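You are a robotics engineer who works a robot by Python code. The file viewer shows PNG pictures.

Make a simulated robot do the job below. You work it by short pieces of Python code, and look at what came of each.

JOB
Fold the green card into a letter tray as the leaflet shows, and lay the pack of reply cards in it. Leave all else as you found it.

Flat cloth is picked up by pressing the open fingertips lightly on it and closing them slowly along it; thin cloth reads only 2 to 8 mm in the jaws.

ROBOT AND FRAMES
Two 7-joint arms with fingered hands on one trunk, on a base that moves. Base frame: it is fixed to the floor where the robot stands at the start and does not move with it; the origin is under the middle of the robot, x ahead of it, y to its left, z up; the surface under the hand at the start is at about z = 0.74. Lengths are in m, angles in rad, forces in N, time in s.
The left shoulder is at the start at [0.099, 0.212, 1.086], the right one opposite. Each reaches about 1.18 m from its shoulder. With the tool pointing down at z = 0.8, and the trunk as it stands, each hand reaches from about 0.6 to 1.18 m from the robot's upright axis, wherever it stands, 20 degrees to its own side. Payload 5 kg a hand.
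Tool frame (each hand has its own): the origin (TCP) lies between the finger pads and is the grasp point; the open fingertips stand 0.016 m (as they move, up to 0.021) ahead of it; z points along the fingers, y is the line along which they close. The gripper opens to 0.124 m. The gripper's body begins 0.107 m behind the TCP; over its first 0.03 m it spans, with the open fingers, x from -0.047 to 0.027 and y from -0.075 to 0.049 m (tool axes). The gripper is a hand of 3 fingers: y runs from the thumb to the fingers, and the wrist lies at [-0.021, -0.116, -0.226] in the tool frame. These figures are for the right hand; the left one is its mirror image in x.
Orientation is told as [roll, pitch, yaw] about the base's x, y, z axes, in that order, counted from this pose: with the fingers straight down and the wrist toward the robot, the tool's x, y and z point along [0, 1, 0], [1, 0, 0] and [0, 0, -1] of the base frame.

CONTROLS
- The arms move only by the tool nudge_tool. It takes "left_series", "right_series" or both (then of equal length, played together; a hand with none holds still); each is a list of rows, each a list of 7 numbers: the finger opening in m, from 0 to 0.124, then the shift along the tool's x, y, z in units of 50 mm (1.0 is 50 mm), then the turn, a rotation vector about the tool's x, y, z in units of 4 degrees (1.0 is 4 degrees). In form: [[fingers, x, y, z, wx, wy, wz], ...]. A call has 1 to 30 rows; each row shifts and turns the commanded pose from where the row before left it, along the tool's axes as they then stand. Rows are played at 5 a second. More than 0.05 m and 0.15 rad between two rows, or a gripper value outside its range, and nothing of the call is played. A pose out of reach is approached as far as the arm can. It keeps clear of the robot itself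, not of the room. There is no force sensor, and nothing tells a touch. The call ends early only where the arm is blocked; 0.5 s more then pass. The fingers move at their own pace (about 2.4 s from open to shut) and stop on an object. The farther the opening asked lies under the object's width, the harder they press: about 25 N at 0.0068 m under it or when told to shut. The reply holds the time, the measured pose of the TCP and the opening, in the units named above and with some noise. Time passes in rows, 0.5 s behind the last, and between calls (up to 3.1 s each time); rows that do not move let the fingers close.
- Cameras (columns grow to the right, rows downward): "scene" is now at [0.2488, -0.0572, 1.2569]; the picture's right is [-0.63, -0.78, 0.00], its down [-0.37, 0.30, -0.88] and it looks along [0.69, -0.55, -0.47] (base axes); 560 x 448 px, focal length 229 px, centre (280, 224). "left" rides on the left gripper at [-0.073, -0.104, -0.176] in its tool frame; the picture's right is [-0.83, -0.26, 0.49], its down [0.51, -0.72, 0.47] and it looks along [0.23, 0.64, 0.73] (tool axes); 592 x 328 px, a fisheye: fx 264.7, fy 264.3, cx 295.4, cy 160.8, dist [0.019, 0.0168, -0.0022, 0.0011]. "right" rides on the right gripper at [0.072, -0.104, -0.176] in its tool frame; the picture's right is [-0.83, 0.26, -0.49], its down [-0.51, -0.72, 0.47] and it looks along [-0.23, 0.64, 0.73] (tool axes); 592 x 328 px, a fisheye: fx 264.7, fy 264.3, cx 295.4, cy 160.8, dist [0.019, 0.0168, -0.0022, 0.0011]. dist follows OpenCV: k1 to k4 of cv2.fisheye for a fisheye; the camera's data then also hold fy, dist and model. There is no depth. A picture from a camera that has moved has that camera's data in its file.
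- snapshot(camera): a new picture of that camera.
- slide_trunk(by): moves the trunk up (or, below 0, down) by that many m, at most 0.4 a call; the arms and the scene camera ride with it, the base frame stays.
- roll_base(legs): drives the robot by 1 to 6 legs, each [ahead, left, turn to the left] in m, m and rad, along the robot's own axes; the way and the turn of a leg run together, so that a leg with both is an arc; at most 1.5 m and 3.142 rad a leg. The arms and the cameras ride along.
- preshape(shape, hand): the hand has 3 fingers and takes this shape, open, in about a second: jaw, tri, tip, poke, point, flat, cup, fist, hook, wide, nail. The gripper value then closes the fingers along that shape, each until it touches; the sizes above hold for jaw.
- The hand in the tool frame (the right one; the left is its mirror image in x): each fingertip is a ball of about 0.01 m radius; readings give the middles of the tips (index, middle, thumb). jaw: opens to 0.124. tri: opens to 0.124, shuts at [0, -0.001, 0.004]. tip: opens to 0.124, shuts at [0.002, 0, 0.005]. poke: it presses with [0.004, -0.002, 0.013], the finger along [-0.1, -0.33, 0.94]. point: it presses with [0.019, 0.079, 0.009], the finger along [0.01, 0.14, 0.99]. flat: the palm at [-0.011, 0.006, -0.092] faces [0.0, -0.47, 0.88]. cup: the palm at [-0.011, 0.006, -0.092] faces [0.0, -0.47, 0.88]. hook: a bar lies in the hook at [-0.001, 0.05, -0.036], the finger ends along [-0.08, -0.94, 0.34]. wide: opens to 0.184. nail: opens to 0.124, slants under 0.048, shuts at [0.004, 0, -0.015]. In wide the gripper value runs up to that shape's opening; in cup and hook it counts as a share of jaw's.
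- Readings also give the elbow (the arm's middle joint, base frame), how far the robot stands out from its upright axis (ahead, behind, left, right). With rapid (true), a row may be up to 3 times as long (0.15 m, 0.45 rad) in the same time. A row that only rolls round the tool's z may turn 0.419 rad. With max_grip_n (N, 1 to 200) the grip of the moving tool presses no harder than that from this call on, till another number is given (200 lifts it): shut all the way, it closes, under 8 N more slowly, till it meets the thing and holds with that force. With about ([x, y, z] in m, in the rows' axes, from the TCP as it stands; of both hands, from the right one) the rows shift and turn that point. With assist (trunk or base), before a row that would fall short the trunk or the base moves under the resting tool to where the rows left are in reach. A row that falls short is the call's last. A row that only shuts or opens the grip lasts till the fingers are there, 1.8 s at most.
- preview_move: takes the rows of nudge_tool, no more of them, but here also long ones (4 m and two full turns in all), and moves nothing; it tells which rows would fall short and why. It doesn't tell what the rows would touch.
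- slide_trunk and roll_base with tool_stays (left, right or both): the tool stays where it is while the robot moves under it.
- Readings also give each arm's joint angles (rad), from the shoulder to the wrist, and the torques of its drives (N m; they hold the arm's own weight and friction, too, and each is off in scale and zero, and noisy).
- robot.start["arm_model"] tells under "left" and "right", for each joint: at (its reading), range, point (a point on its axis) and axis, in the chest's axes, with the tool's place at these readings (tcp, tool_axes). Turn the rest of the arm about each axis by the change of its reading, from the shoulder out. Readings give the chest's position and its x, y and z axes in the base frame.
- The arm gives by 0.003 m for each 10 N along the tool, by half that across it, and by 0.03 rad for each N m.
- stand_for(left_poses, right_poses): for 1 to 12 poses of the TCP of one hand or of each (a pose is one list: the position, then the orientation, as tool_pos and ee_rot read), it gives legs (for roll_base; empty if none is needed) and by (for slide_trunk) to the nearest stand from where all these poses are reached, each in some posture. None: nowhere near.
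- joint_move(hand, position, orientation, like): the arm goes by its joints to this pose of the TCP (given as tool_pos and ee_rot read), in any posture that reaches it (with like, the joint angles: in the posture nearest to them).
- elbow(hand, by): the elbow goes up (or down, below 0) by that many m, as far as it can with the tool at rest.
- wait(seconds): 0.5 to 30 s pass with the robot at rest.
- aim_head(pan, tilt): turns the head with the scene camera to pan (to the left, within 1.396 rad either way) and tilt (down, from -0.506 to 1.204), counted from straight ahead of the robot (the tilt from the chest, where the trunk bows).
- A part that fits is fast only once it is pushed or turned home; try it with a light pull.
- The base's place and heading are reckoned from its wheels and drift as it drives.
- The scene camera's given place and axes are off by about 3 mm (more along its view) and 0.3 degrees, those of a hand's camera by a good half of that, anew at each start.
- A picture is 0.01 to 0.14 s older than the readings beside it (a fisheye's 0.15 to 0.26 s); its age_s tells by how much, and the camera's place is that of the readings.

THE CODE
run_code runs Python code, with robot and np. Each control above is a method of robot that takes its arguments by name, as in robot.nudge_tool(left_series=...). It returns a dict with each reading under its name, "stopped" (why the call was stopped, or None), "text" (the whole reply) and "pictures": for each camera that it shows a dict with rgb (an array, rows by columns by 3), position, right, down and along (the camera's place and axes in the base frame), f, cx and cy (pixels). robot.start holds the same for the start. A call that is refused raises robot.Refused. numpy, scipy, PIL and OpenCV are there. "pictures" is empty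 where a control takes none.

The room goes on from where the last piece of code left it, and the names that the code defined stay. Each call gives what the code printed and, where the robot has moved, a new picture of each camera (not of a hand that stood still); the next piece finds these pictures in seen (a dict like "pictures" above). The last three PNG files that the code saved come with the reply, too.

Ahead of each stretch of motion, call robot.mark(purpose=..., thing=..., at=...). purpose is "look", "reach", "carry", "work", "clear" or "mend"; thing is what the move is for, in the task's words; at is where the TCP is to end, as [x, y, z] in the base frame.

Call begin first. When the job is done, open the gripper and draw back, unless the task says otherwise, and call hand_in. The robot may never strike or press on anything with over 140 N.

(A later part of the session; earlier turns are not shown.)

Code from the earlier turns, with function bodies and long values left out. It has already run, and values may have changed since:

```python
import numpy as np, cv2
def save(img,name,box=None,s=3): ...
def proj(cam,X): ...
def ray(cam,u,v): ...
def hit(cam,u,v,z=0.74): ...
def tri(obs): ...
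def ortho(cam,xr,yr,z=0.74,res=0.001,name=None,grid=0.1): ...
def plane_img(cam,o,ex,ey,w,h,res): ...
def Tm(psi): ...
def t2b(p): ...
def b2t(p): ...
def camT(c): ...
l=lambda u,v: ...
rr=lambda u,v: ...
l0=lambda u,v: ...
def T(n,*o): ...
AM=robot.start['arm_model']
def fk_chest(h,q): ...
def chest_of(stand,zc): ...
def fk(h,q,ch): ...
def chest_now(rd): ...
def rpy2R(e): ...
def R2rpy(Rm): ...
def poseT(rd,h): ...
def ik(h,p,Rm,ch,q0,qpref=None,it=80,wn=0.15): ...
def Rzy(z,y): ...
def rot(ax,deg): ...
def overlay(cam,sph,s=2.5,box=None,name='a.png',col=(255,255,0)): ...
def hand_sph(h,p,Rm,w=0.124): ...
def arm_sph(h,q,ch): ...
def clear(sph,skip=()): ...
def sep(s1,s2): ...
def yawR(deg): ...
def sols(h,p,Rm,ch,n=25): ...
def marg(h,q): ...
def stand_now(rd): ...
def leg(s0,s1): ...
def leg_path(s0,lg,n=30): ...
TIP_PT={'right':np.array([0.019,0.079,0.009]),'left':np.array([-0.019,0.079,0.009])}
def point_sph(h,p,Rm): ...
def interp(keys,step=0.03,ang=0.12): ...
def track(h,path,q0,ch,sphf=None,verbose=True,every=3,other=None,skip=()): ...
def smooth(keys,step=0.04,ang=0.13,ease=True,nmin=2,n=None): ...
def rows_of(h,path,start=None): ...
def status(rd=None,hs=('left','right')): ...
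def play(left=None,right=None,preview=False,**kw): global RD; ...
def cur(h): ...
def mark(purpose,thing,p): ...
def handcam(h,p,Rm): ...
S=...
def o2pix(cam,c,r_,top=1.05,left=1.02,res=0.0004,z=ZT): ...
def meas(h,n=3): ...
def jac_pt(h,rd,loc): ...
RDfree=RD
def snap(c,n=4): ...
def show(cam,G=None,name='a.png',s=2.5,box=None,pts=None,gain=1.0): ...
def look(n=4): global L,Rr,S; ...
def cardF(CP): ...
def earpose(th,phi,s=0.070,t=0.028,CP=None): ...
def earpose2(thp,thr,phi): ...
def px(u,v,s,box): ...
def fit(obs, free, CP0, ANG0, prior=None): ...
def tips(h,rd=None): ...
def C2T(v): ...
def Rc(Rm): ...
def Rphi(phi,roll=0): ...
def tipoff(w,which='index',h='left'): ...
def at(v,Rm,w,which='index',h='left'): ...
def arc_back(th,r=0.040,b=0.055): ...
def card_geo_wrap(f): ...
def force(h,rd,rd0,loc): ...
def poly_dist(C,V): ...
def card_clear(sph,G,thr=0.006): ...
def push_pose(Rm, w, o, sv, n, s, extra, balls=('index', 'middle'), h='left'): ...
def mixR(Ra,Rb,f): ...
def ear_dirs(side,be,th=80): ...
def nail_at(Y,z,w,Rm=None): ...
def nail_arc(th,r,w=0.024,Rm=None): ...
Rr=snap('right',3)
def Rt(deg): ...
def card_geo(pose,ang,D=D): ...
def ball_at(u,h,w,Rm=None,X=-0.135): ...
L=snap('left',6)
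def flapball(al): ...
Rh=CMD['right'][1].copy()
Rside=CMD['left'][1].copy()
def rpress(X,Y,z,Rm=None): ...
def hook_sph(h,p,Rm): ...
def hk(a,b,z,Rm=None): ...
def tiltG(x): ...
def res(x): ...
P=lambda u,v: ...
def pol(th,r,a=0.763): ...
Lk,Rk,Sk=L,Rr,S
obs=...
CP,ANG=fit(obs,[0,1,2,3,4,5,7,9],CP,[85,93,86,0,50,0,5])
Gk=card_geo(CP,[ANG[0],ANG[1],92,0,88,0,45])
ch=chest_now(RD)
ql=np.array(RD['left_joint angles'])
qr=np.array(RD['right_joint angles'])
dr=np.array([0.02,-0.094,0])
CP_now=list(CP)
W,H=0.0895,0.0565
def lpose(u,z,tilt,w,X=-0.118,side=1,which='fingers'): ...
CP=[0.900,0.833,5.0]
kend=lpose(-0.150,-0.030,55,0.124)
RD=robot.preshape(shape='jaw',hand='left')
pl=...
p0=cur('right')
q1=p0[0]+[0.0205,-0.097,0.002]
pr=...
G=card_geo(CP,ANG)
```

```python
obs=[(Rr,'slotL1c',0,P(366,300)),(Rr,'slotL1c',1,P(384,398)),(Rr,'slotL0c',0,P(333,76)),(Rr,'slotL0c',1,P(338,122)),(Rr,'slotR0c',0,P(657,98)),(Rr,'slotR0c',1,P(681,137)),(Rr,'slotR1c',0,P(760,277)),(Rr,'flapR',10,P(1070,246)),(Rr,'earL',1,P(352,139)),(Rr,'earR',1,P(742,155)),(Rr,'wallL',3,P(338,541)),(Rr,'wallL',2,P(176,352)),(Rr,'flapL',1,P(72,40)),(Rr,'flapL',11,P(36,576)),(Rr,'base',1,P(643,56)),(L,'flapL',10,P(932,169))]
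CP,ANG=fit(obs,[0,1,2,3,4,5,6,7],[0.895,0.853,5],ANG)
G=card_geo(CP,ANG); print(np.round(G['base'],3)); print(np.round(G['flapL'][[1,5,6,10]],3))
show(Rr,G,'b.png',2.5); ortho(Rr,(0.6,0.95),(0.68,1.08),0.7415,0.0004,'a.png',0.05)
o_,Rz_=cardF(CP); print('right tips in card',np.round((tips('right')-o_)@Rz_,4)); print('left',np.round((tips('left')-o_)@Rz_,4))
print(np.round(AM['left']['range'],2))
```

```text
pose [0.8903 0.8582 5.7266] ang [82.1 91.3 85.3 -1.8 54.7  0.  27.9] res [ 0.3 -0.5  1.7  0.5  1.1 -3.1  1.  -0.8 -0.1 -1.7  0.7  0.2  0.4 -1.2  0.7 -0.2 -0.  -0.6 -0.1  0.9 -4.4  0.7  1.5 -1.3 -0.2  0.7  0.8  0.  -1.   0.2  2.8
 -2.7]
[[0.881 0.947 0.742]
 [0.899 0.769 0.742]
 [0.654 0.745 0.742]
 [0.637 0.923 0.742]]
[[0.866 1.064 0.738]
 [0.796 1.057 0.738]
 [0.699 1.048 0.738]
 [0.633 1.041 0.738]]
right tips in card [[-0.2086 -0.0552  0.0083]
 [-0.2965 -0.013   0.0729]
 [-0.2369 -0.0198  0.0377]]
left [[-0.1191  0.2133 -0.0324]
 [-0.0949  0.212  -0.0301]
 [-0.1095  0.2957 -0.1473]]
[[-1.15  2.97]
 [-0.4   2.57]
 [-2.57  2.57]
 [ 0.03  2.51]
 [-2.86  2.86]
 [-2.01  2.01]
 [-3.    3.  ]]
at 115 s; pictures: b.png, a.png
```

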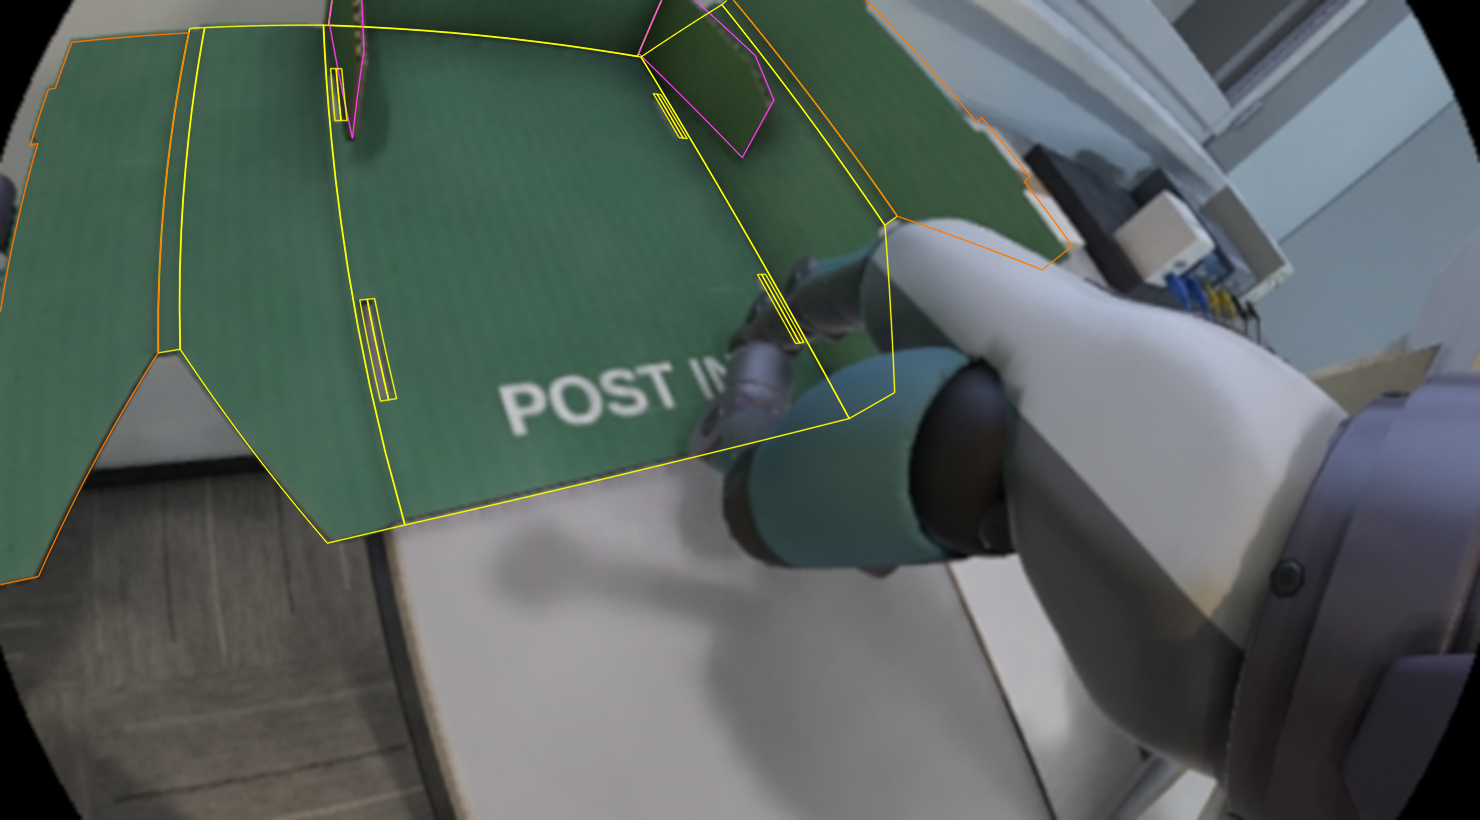

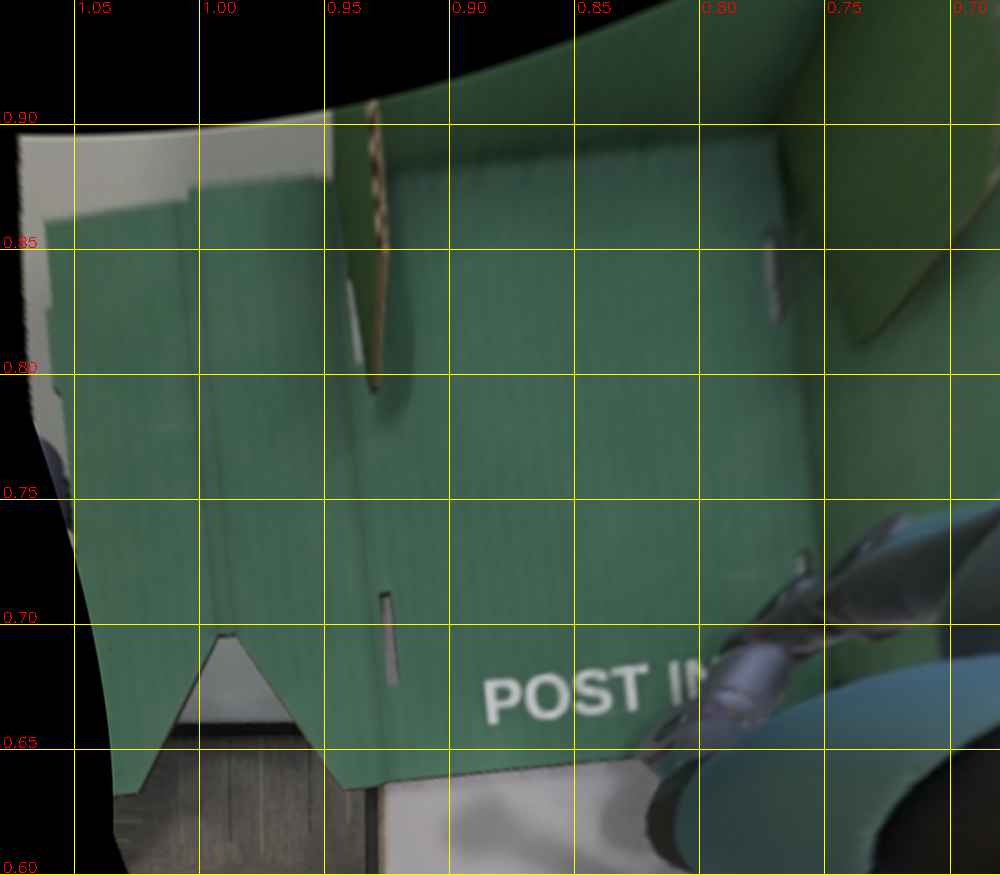

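```python
OFFL=np.array([0.0015,-0.001,0.0])
def lp(u,z,tilt,w,X=-0.116):
    p,Rm,w=lpose(u,z,tilt,w,X); return (p-OFFL,Rm,w)
K=[(-0.101,-0.028,55,.124),(-0.101,0.0,55,.124),(-0.095,0.035,54,.115),(-0.076,0.068,48,.10),(-0.050,0.089,40,.085),(-0.022,0.100,32,.07),(0.004,0.102,26,.06),(0.025,0.097,22,.054),(0.039,0.085,20,.049),(0.043,0.0725,20,.045),(0.043,0.060,20,.04),(0.041,0.049,20,.034)]
keys=[cur('left')]+[lp(*k) for k in K]
pl=smooth(keys,step=0.018,ang=0.09); print(len(pl))
ch=chest_now(RD); oth=arm_sph('right',np.array(RD['right_joint angles']),ch)+point_sph('right',*poseT(RD,'right'))
track('left',pl,np.array(RD['left_joint angles']),ch,other=oth,every=2)
o_,Rz_=cardF(CP)
for p,Rm,w in pl:
    f=(p+OFFL+Rm@tipoff(w,'fingers')-o_)@Rz_; t=(p+OFFL+Rm@tipoff(w,'thumb')-o_)@Rz_
    print('f %.3f %.3f r %.3f  t %.3f %.3f w %.3f'%(W-f[1],f[2],np.hypot(W-f[1],f[2]),W-t[1],t[2],w))
x=play(left=pl,preview=True)
```

```text
21
0 [0.752 1.1   0.655] [ 0.02  0.46 -0.05  1.22  2.48 -1.03 -2.21] e0.000 m0.38 table 0.116 el [0.43 1.54 0.93] sep 0.241
2 [0.746 1.082 0.667] [ 0.    0.45 -0.06  1.28  2.47 -0.97 -2.19] e0.000 m0.39 table 0.098 el [0.42 1.54 0.93] sep 0.220
4 [0.747 1.08  0.701] [-0.04  0.49 -0.06  1.39  2.46 -0.9  -2.13] e0.000 m0.40 table 0.097 el [0.42 1.56 0.94] sep 0.212
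6 [0.747 1.071 0.734] [-0.06  0.54 -0.07  1.51  2.44 -0.8  -2.04] e0.000 m0.42 table 0.098 el [0.43 1.58 0.95] sep 0.194
8 [0.749 1.057 0.765] [-0.06  0.62 -0.13  1.64  2.38 -0.65 -1.92] e0.000 m0.48 table 0.098 el [0.45 1.6  0.98] sep 0.175
10 [0.751 1.036 0.793] [-0.01  0.77 -0.26  1.75  2.3  -0.45 -1.72] e0.000 m0.57 table 0.097 el [0.51 1.62 1.01] sep 0.159
12 [0.754 1.011 0.815] [ 0.19  0.97 -0.56  1.84  2.18 -0.22 -1.42] e0.000 m0.68 table 0.096 el [0.6  1.62 1.08] sep 0.149
14 [0.757 0.98  0.829] [ 0.89  1.14 -1.4   1.88  2.09  0.07 -1.05] e0.000 m0.64 table 0.094 el [0.71 1.57 1.19] sep 0.143
16 [0.76  0.946 0.829] [ 1.42  1.04 -1.98  1.86  2.45  0.19 -1.19] e0.000 m0.41 table 0.078 el [0.77 1.49 1.26] sep 0.124
18 [0.762 0.924 0.804] [ 1.43  0.97 -2.02  1.79  2.49  0.2  -1.2 ] e0.000 m0.37 table 0.046 el [0.78 1.46 1.25] sep 0.108
20 [0.762 0.922 0.785] [ 1.37  0.95 -1.97  1.75  2.45  0.19 -1.18] e0.000 m0.41 table 0.028 el [0.77 1.46 1.23] sep 0.109
f -0.119 -0.030 r 0.122  t -0.203 -0.147 w 0.124
f -0.107 -0.029 r 0.111  t -0.191 -0.146 w 0.124
f -0.101 -0.018 r 0.103  t -0.185 -0.135 w 0.124
f -0.101 -0.001 r 0.101  t -0.185 -0.118 w 0.124
f -0.099 0.015 r 0.101  t -0.183 -0.100 w 0.122
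f -0.096 0.029 r 0.101  t -0.178 -0.081 w 0.117
f -0.092 0.043 r 0.101  t -0.173 -0.061 w 0.112
f -0.085 0.055 r 0.101  t -0.167 -0.042 w 0.107
f -0.077 0.066 r 0.102  t -0.159 -0.023 w 0.101
f -0.068 0.076 r 0.102  t -0.151 -0.005 w 0.095
f -0.057 0.084 r 0.102  t -0.140 0.013 w 0.089
f -0.045 0.091 r 0.102  t -0.127 0.029 w 0.082
f -0.033 0.097 r 0.102  t -0.113 0.044 w 0.075
f -0.019 0.100 r 0.102  t -0.096 0.056 w 0.069
f -0.005 0.103 r 0.103  t -0.079 0.065 w 0.063
f 0.011 0.101 r 0.101  t -0.061 0.070 w 0.058
f 0.026 0.097 r 0.100  t -0.043 0.071 w 0.054
f 0.039 0.086 r 0.094  t -0.027 0.064 w 0.049
f 0.043 0.069 r 0.082  t -0.018 0.049 w 0.044
f 0.042 0.056 r 0.070  t -0.013 0.038 w 0.038
f 0.041 0.049 r 0.064  t -0.011 0.032 w 0.034
21 rows; every row is in reach
left fingertips at the last pose, as now bent (base frame): [[1.136, -0.135, 0.805], [1.15, -0.155, 0.806], [1.243, -0.054, 0.759]]
at 115 s; pictures: scene
```

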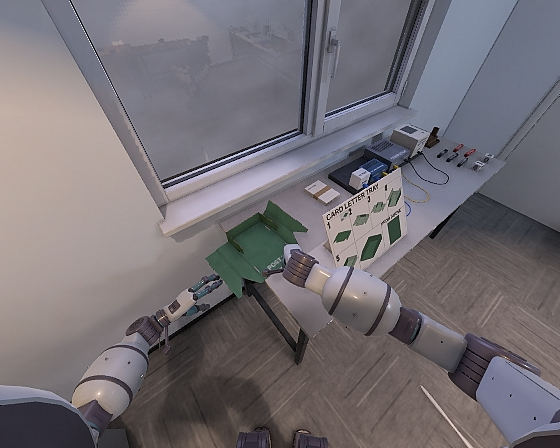

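```python
def quant(path,w0):
    o=[]; wl=w0
    for i,(p,Rm,w) in enumerate(path):
        wend=path[-1][2]
        if abs(w-wl)>=0.0035 and (abs(w-wend)>=0.0035 or abs(w-wend)<1e-6): wl=w
        o.append((p,Rm,wl))
    return o
pa=smooth(keys[:9],step=0.018,ang=0.09,ease=False); pb=smooth(keys[8:],n=7,ease=False)
pl=quant(pa+pb,0.124); print(len(pl),[round(k[2],3) for k in pl])
mark('work','left side wall and its flap of the green card (fold up, roll in)',pl[-1][0])
RDa=RD
play(left=pl,max_grip_n=10)
look(3)
o_,Rz_=cardF(CP); t=(tips('left')-o_)@Rz_; print('u,z',np.round(np.c_[W-t[:,1],t[:,2]],4))
Gk=card_geo(CP,[90,90,85,86,54.7,128,27.9])
show(L,Gk,'a.png',2.5); show(Rr,Gk,'b.png',2.5); show(S,None,'c.png',5,(170,170,350,320))
```

```text
23 [0.124, 0.124, 0.124, 0.124, 0.117, 0.113, 0.107, 0.102, 0.096, 0.09, 0.083, 0.076, 0.069, 0.063, 0.058, 0.054, 0.054, 0.049, 0.049, 0.043, 0.043, 0.043, 0.034]
left p [0.765  0.9207 0.7872] err mm [ 2.6 -1.4  1.8] rot deg [-0.2 -0.2  0. ] w 0.0387 q [ 1.37  0.96 -1.96  1.76  2.46  0.19 -1.2 ] el [0.77 1.46 1.23] wall2 0.165
u,z [[ 0.0425  0.0515]
 [ 0.0441  0.0533]
 [-0.0088  0.0343]]
at 121 s; pictures: scene, left, a.png, b.png, c.png
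```

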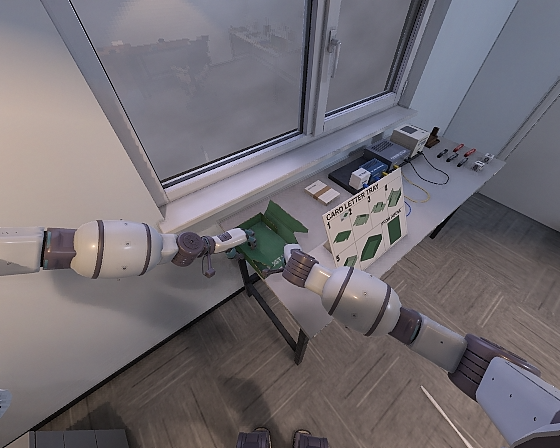

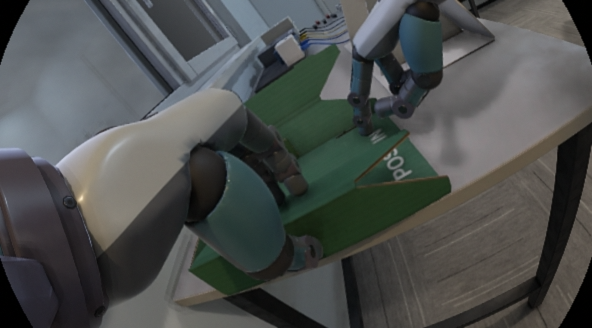

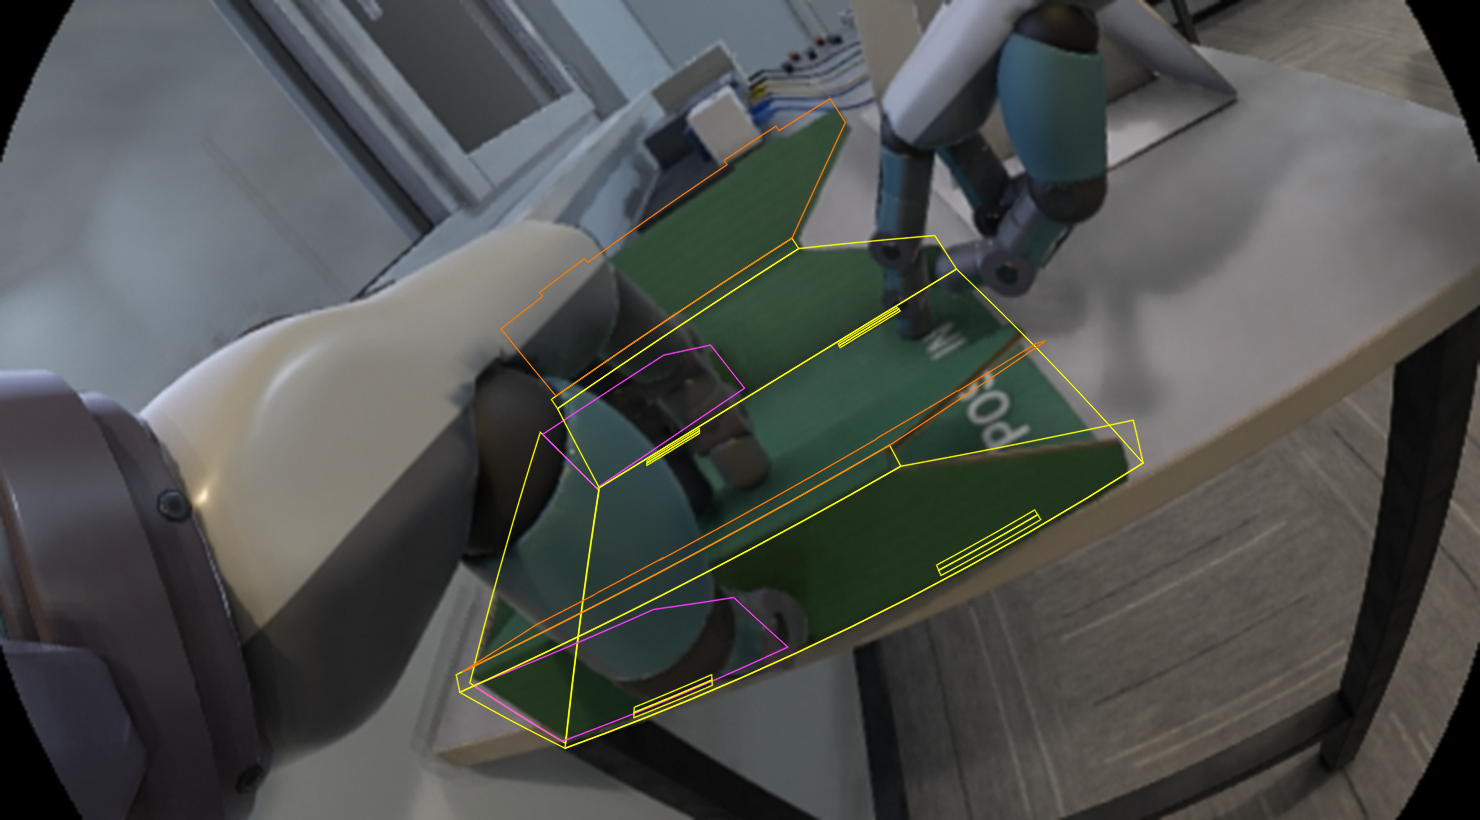

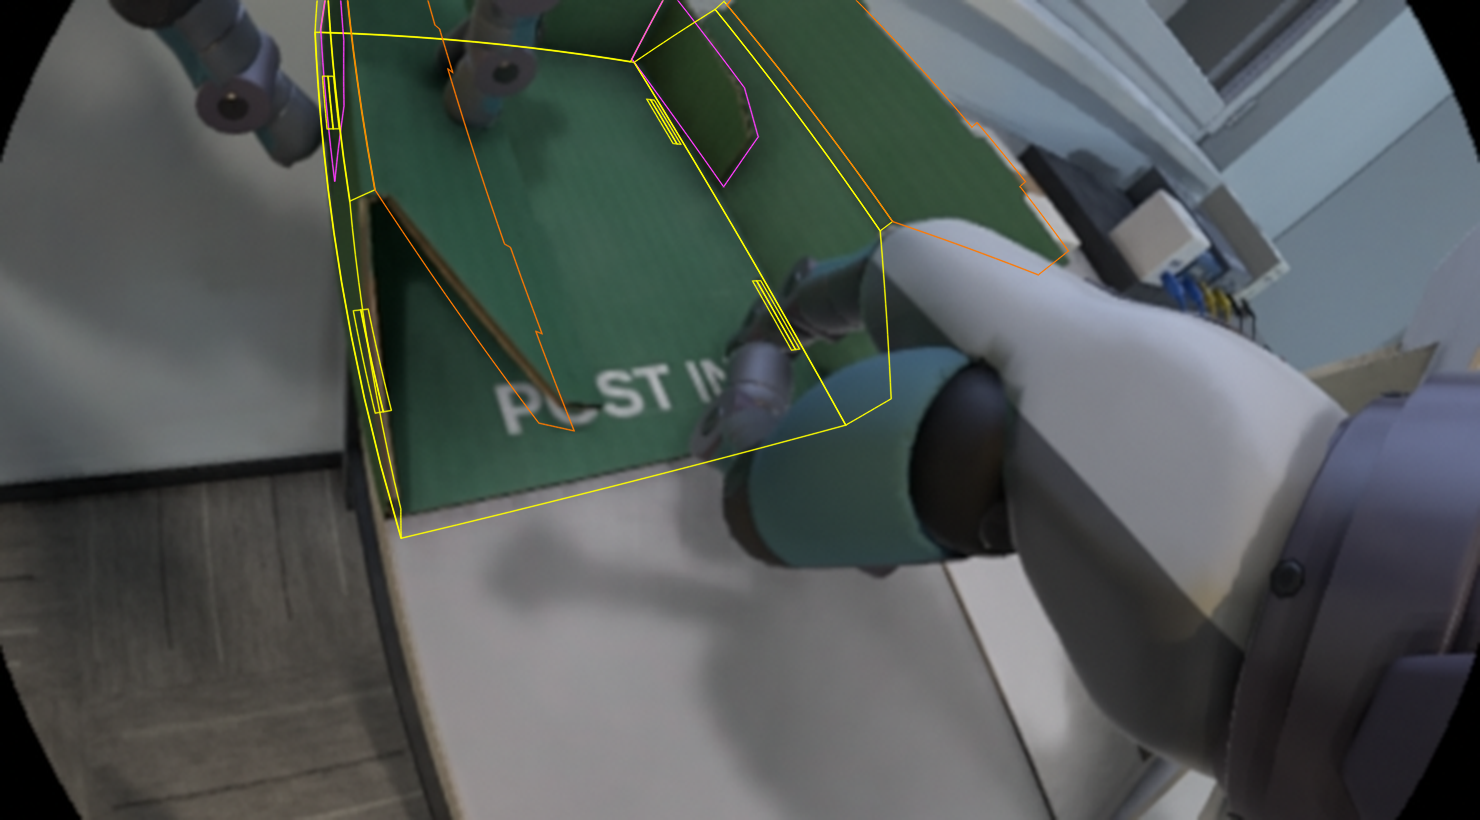

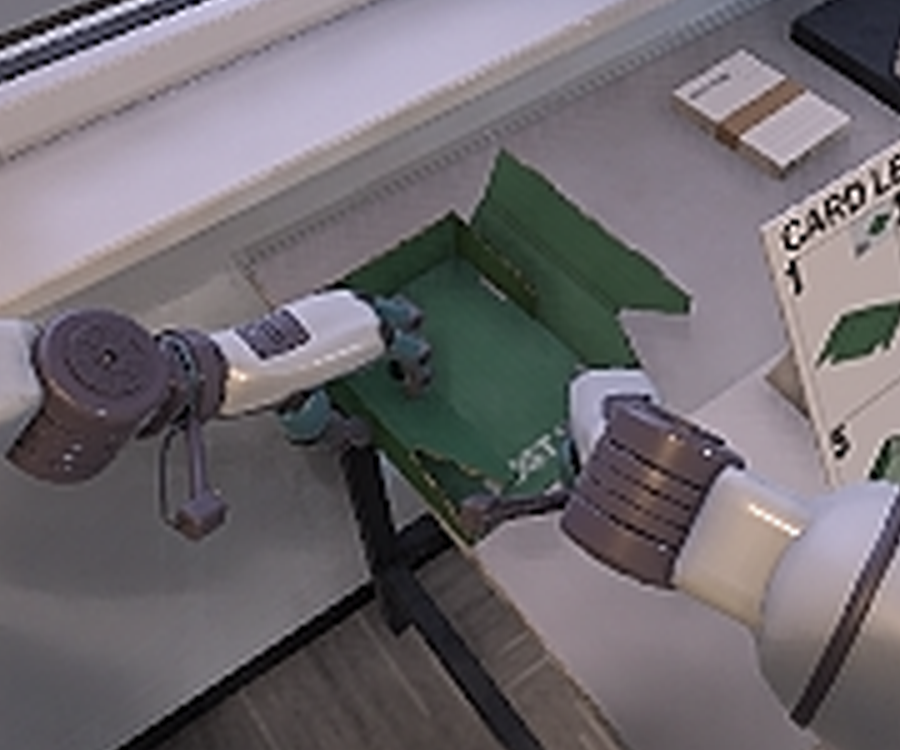

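```python
obs=[(L,'flapL',10,P(1024,328)),(L,'flapL',12,P(890,446)),(L,'wallL',2,P(900,464)),(L,'wallL',3,P(1122,441)),(L,'wallL',4,P(1131,478)),(L,'wallL',1,P(472,681)),(L,'wallL',0,P(566,745)),(L,'wallR',2,P(803,250)),(L,'flapR',10,P(836,107)),
 (Rr,'flapL',10,P(602,405)),(Rr,'flapL',11,P(562,402)),(Rr,'flapL',12,P(390,195)),(Rr,'wallL',2,P(362,203)),(Rr,'wallL',4,P(392,518)),(Rr,'base',1,P(640,56)),(Rr,'earR',1,P(729,171)),(Rr,'slotR0c',0,P(655,97))]
CP2,ANG2=fit(obs,[0,1,2,3,5,6,7,8],CP,[88,90,85,88,54.7,125,27.9])
Gk=card_geo(CP2,ANG2)
o_,Rz_=cardF(CP2); t=(tips('left')-o_)@Rz_; print('X,u,z',np.round(np.c_[t[:,0],W-t[:,1],t[:,2]],4))
show(L,Gk,'a.png',4,(150,80,500,328),gain=1.5); show(Rr,Gk,'b.png',4,(50,0,400,240),gain=1.4)
print(RD['left_fingertips'],RD['left_joint torques'])
```

```text
pose [0.8912 0.856  4.7054] ang [ 84.3  90.   87.   90.1  45.3 115.8  27.9] res [-1.8 -2.1 -4.3 -1.8 -4.  -0.5  2.3 -6.7  3.7 -3.2 -5.2 -0.5 -1.9 -0.2  0.5  0.6 -0.5 -0.3 -0.9  1.9 -1.1  0.8 -1.8 -5.2 -0.5 -3.8 -0.3  5.5 -1.   2.9  0.
  0.  -0.8  1.4]
X,u,z [[-0.1289  0.0425  0.0515]
 [-0.1044  0.0436  0.0533]
 [-0.1209 -0.009   0.0343]]
[[-0.009, 0.0277, 0.0047], [0.0155, 0.0298, 0.0036], [-0.0001, -0.0264, 0.0032]] [20.08, 13.31, 13.27, -1.69, 0.4, -0.33, -0.33]
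at 121 s; pictures: a.png, b.png
```

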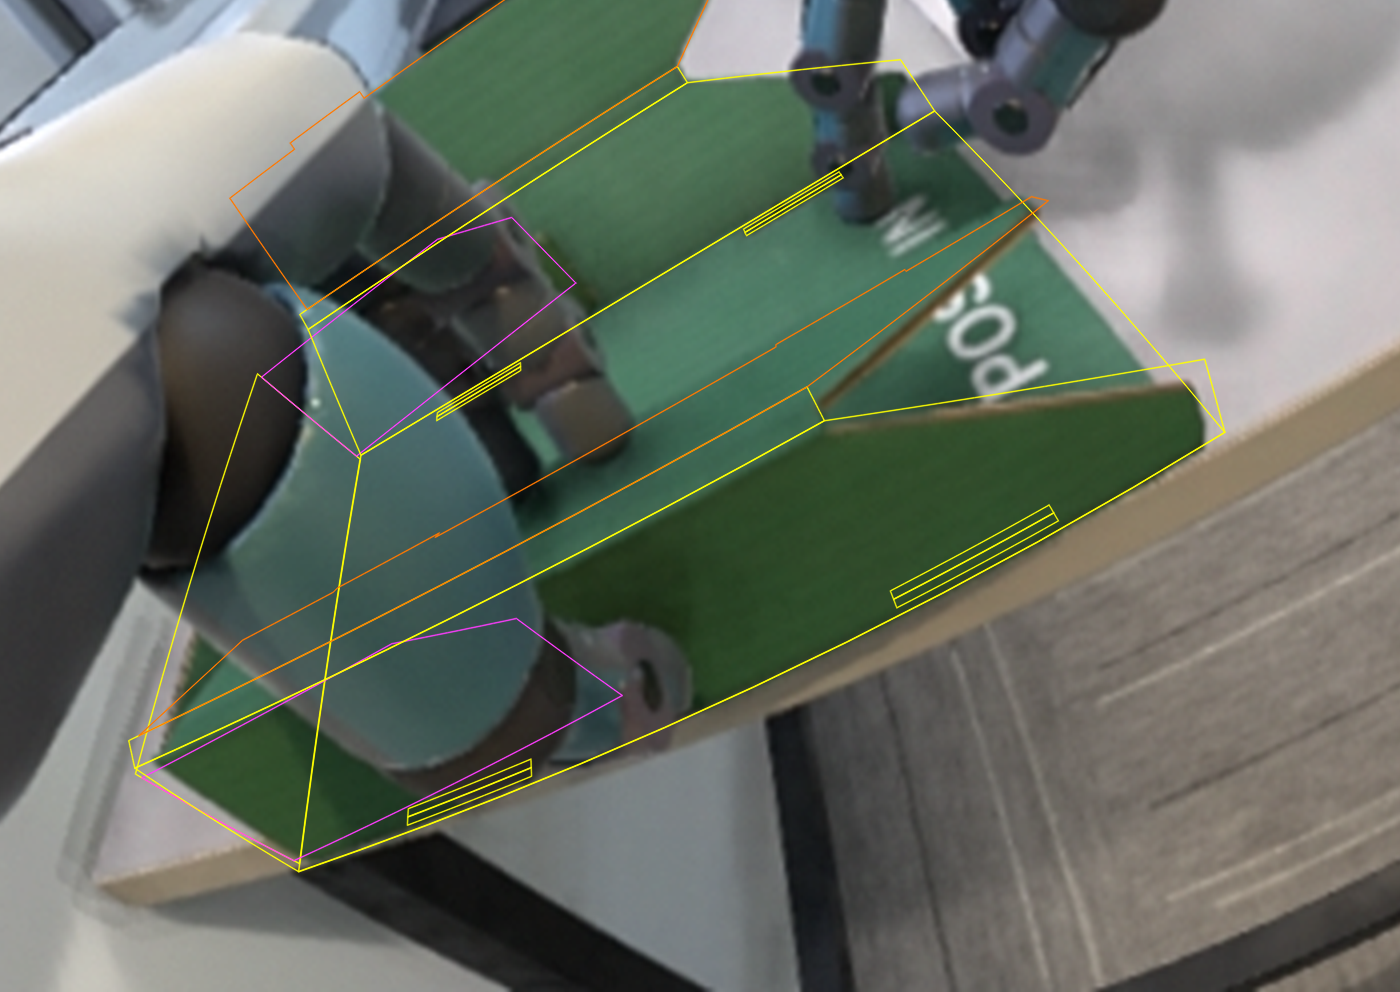

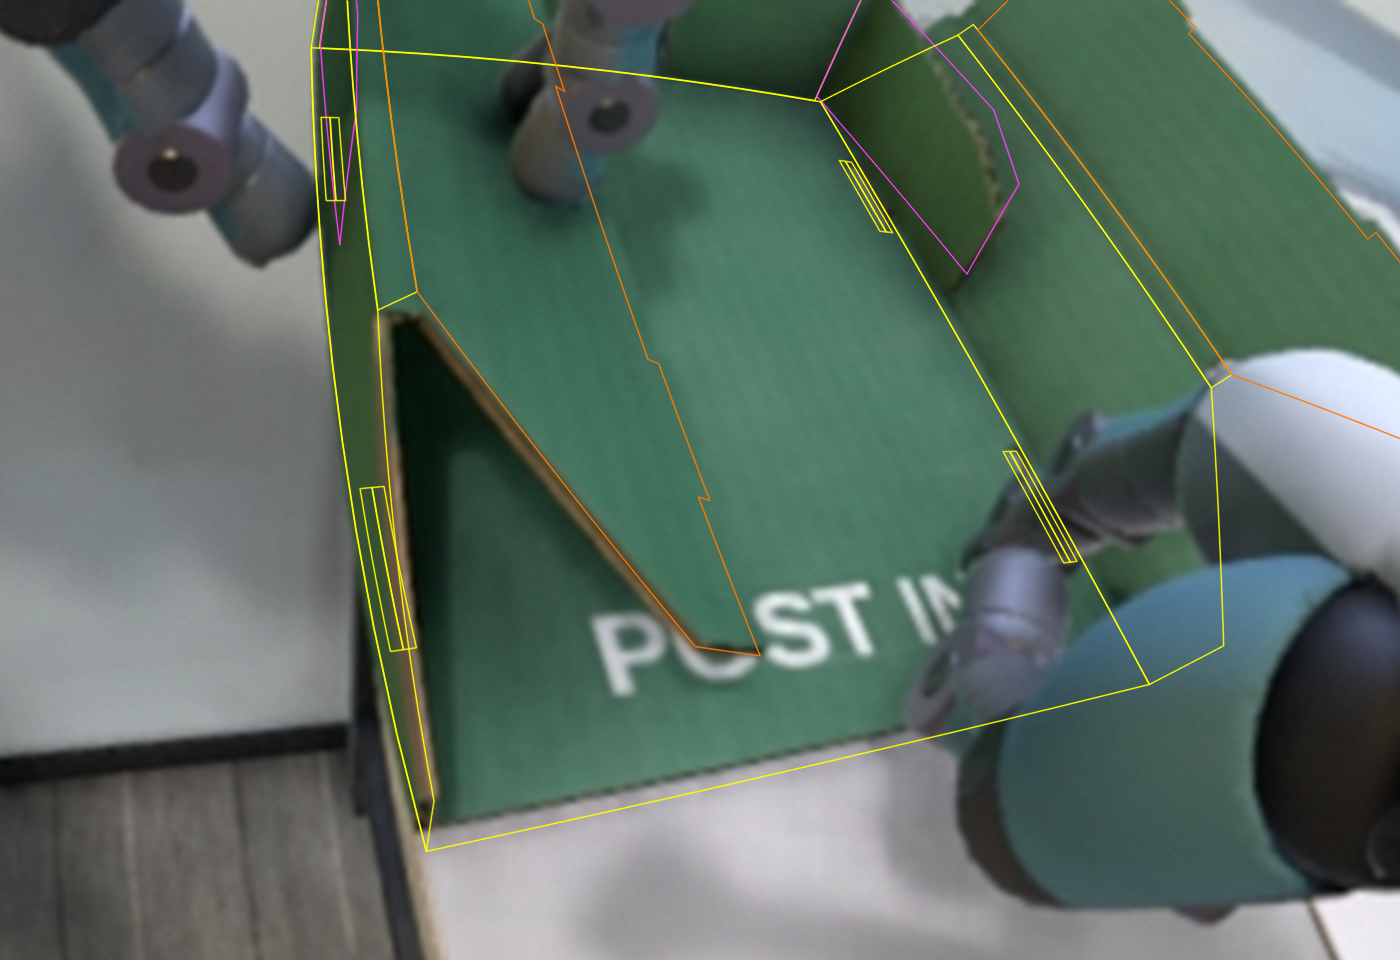

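```python
def pinchL(w,tilt,z,ut=-0.0100):
    d=w+0.0203; p,Rm,_=lp(ut+d*np.cos(np.radians(tilt)),z,tilt,w); return (p,Rm,w)
seq=[(0.034,19,0.044),(0.030,17,0.038),(0.026,15,0.033),(0.022,13,0.029),(0.018,11,0.027),(0.014,9,0.0255),(0.010,7,0.025),(0.006,6,0.0245)]
pl=[pinchL(*s) for s in seq]; pl+=[(pl[-1][0],pl[-1][1],0.0)]
mark('work','left flap of the green card (press its tabs into the slots)',pl[-1][0])
play(left=pl,max_grip_n=8)
look(3)
o_,Rz_=cardF(CP2); t=(tips('left')-o_)@Rz_; print('X,u,z',np.round(np.c_[t[:,0],W-t[:,1],t[:,2]],4))
Gk=card_geo(CP2,[90,90,85,90,50,180,27.9])
show(L,None,'a.png',4,(150,60,500,328),gain=1.5); show(Rr,Gk,'b.png',4,(50,0,400,240),gain=1.4); show(Rr,None,'c.png',6,(70,0,260,230),gain=1.8)
```

```text
left p [0.764  0.9305 0.7694] err mm [ 2.7 -2.7  0.4] rot deg [-0.1 -0.4  0.2] w 0.0247 q [ 1.74  0.74 -2.45  1.75  2.81  0.25 -1.22] el [0.81 1.34 1.33] wall2 0.151
X,u,z [[-0.1292  0.0278  0.0266]
 [-0.1047  0.0289  0.027 ]
 [-0.1221 -0.0105  0.0247]]
at 124 s; pictures: scene, right, left, a.png, b.png, c.png
```

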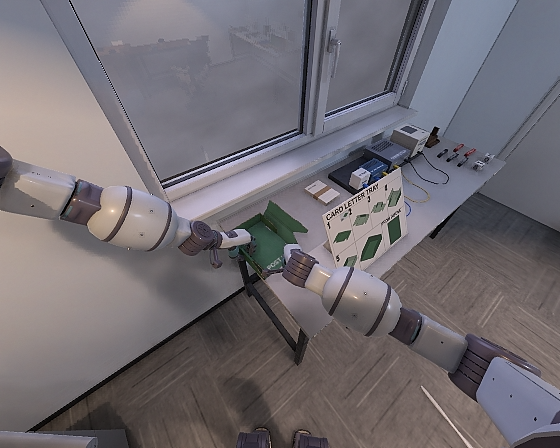

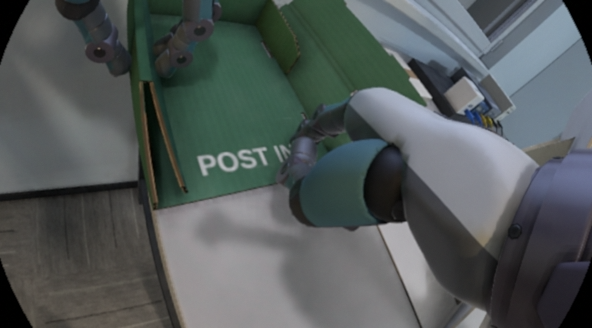

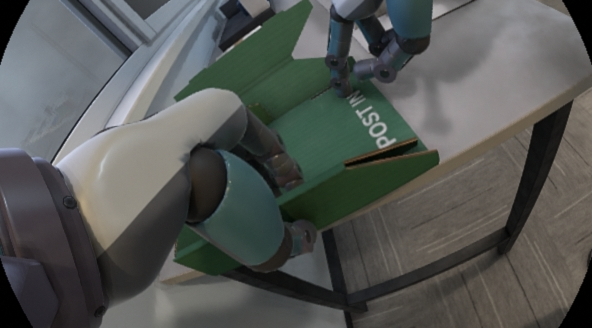

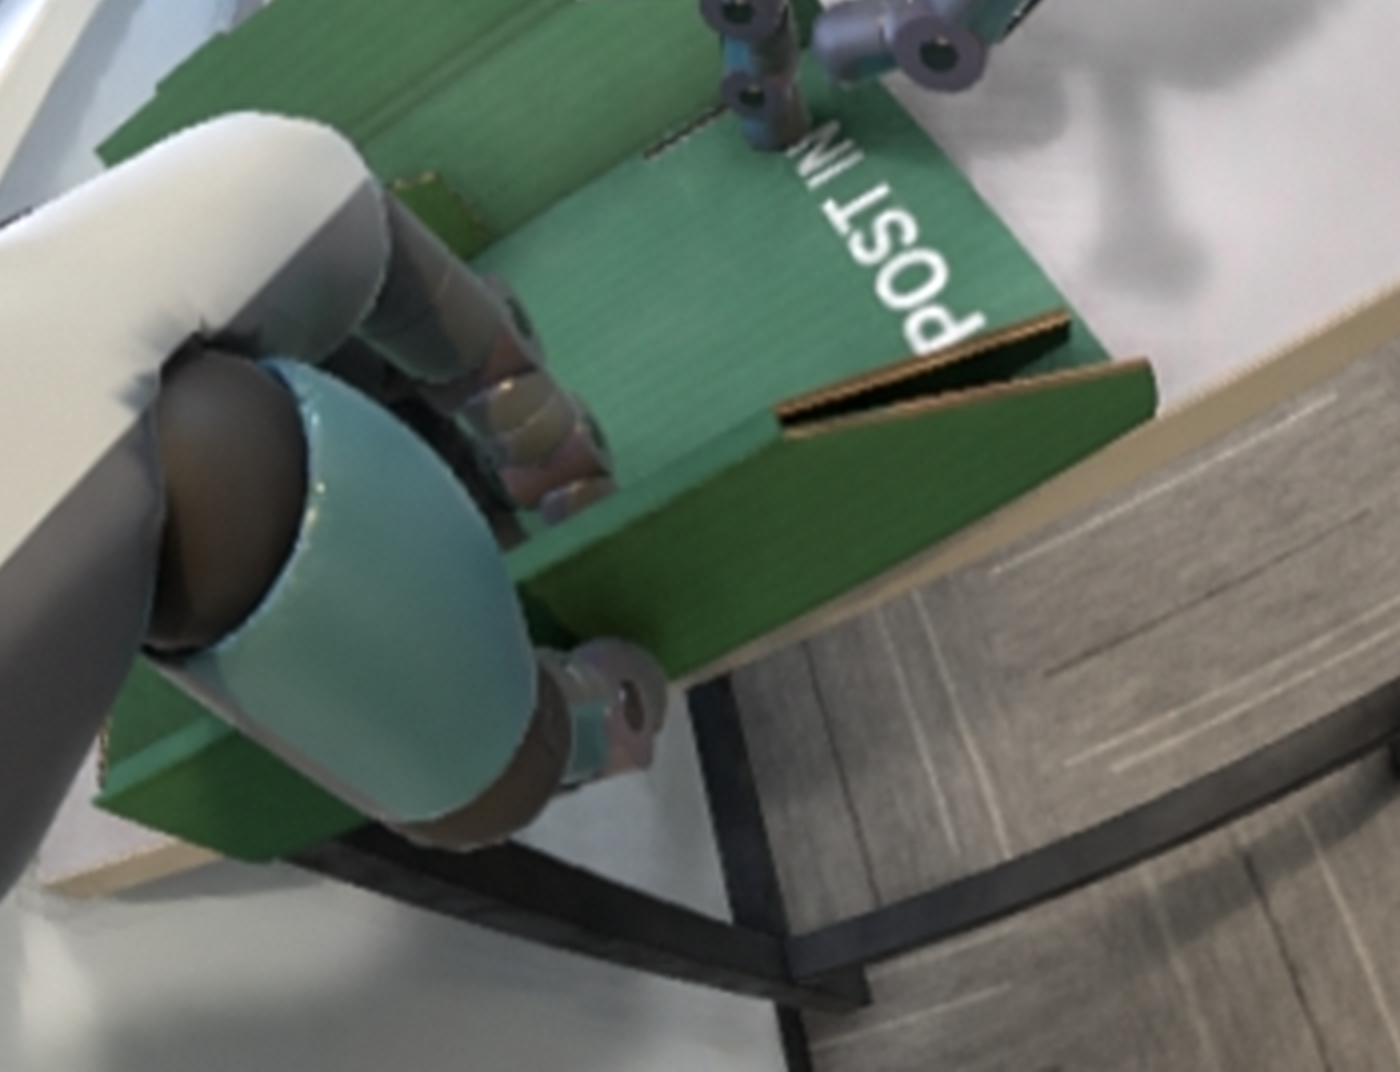

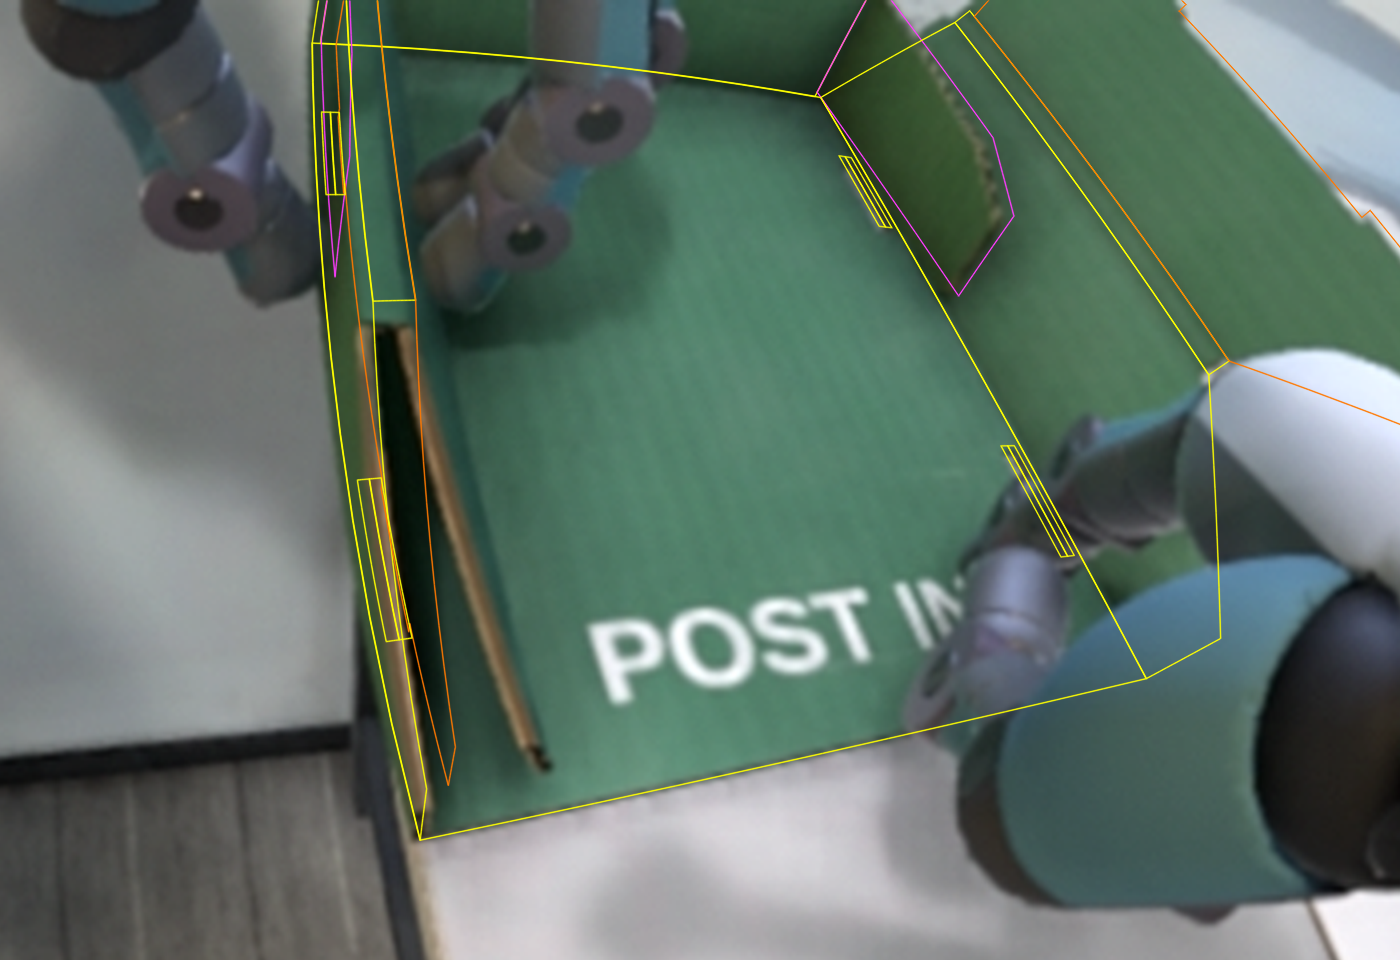

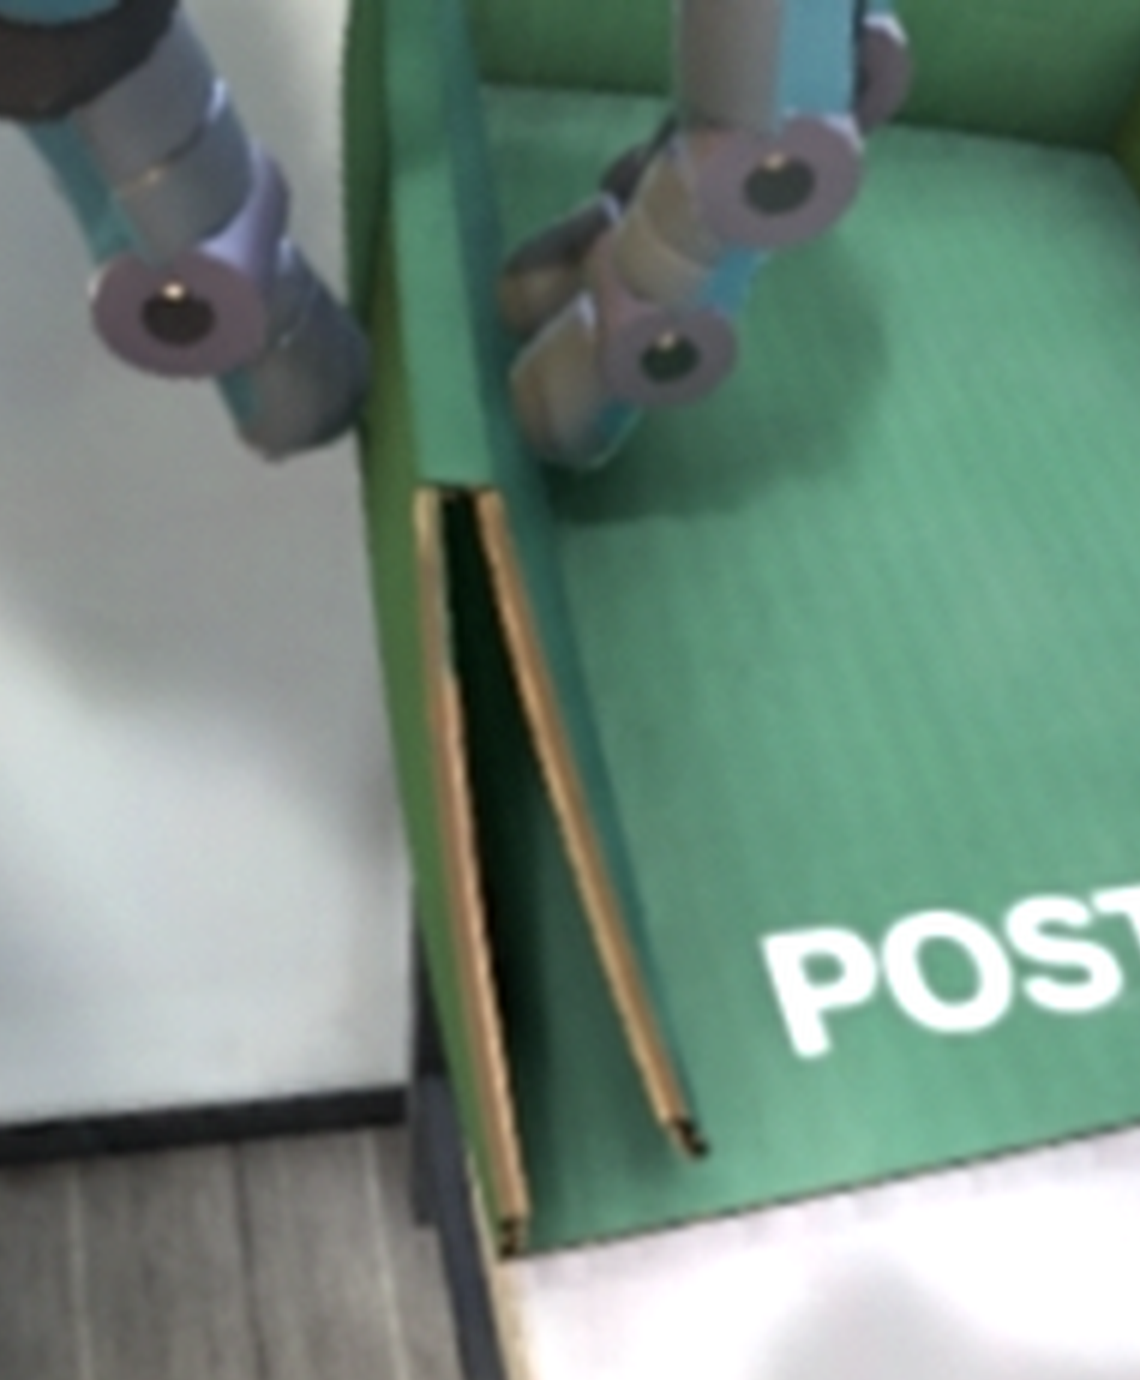

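```python
p0,R0_,_=cur('left')
pl=[(p0+[0,-0.001*f,0.0005*f],mixR(R0_,Rt(10),f),0.0) for f in (0.33,0.66,1,1,1)]
play(left=pl,max_grip_n=16)
look(3)
o_,Rz_=cardF(CP2); t=(tips('left')-o_)@Rz_; print('X,u,z',np.round(np.c_[t[:,0],W-t[:,1],t[:,2]],4))
show(L,None,'a.png',4,(150,60,500,328),gain=1.5); show(Rr,None,'c.png',6,(70,0,260,230),gain=1.8)
```

```text
left p [0.7616 0.9311 0.7695] err mm [ 0.3 -1.1  0. ] rot deg [ 0.  -0.2  0.2] w 0.0232 q [ 1.66  0.81 -2.34  1.75  2.71  0.24 -1.22] el [0.8  1.38 1.3 ] wall2 0.154
X,u,z [[-0.132   0.0255  0.0275]
 [-0.107   0.0258  0.0291]
 [-0.1248 -0.0095  0.0248]]
at 125 s; pictures: scene, left, a.png, c.png
```

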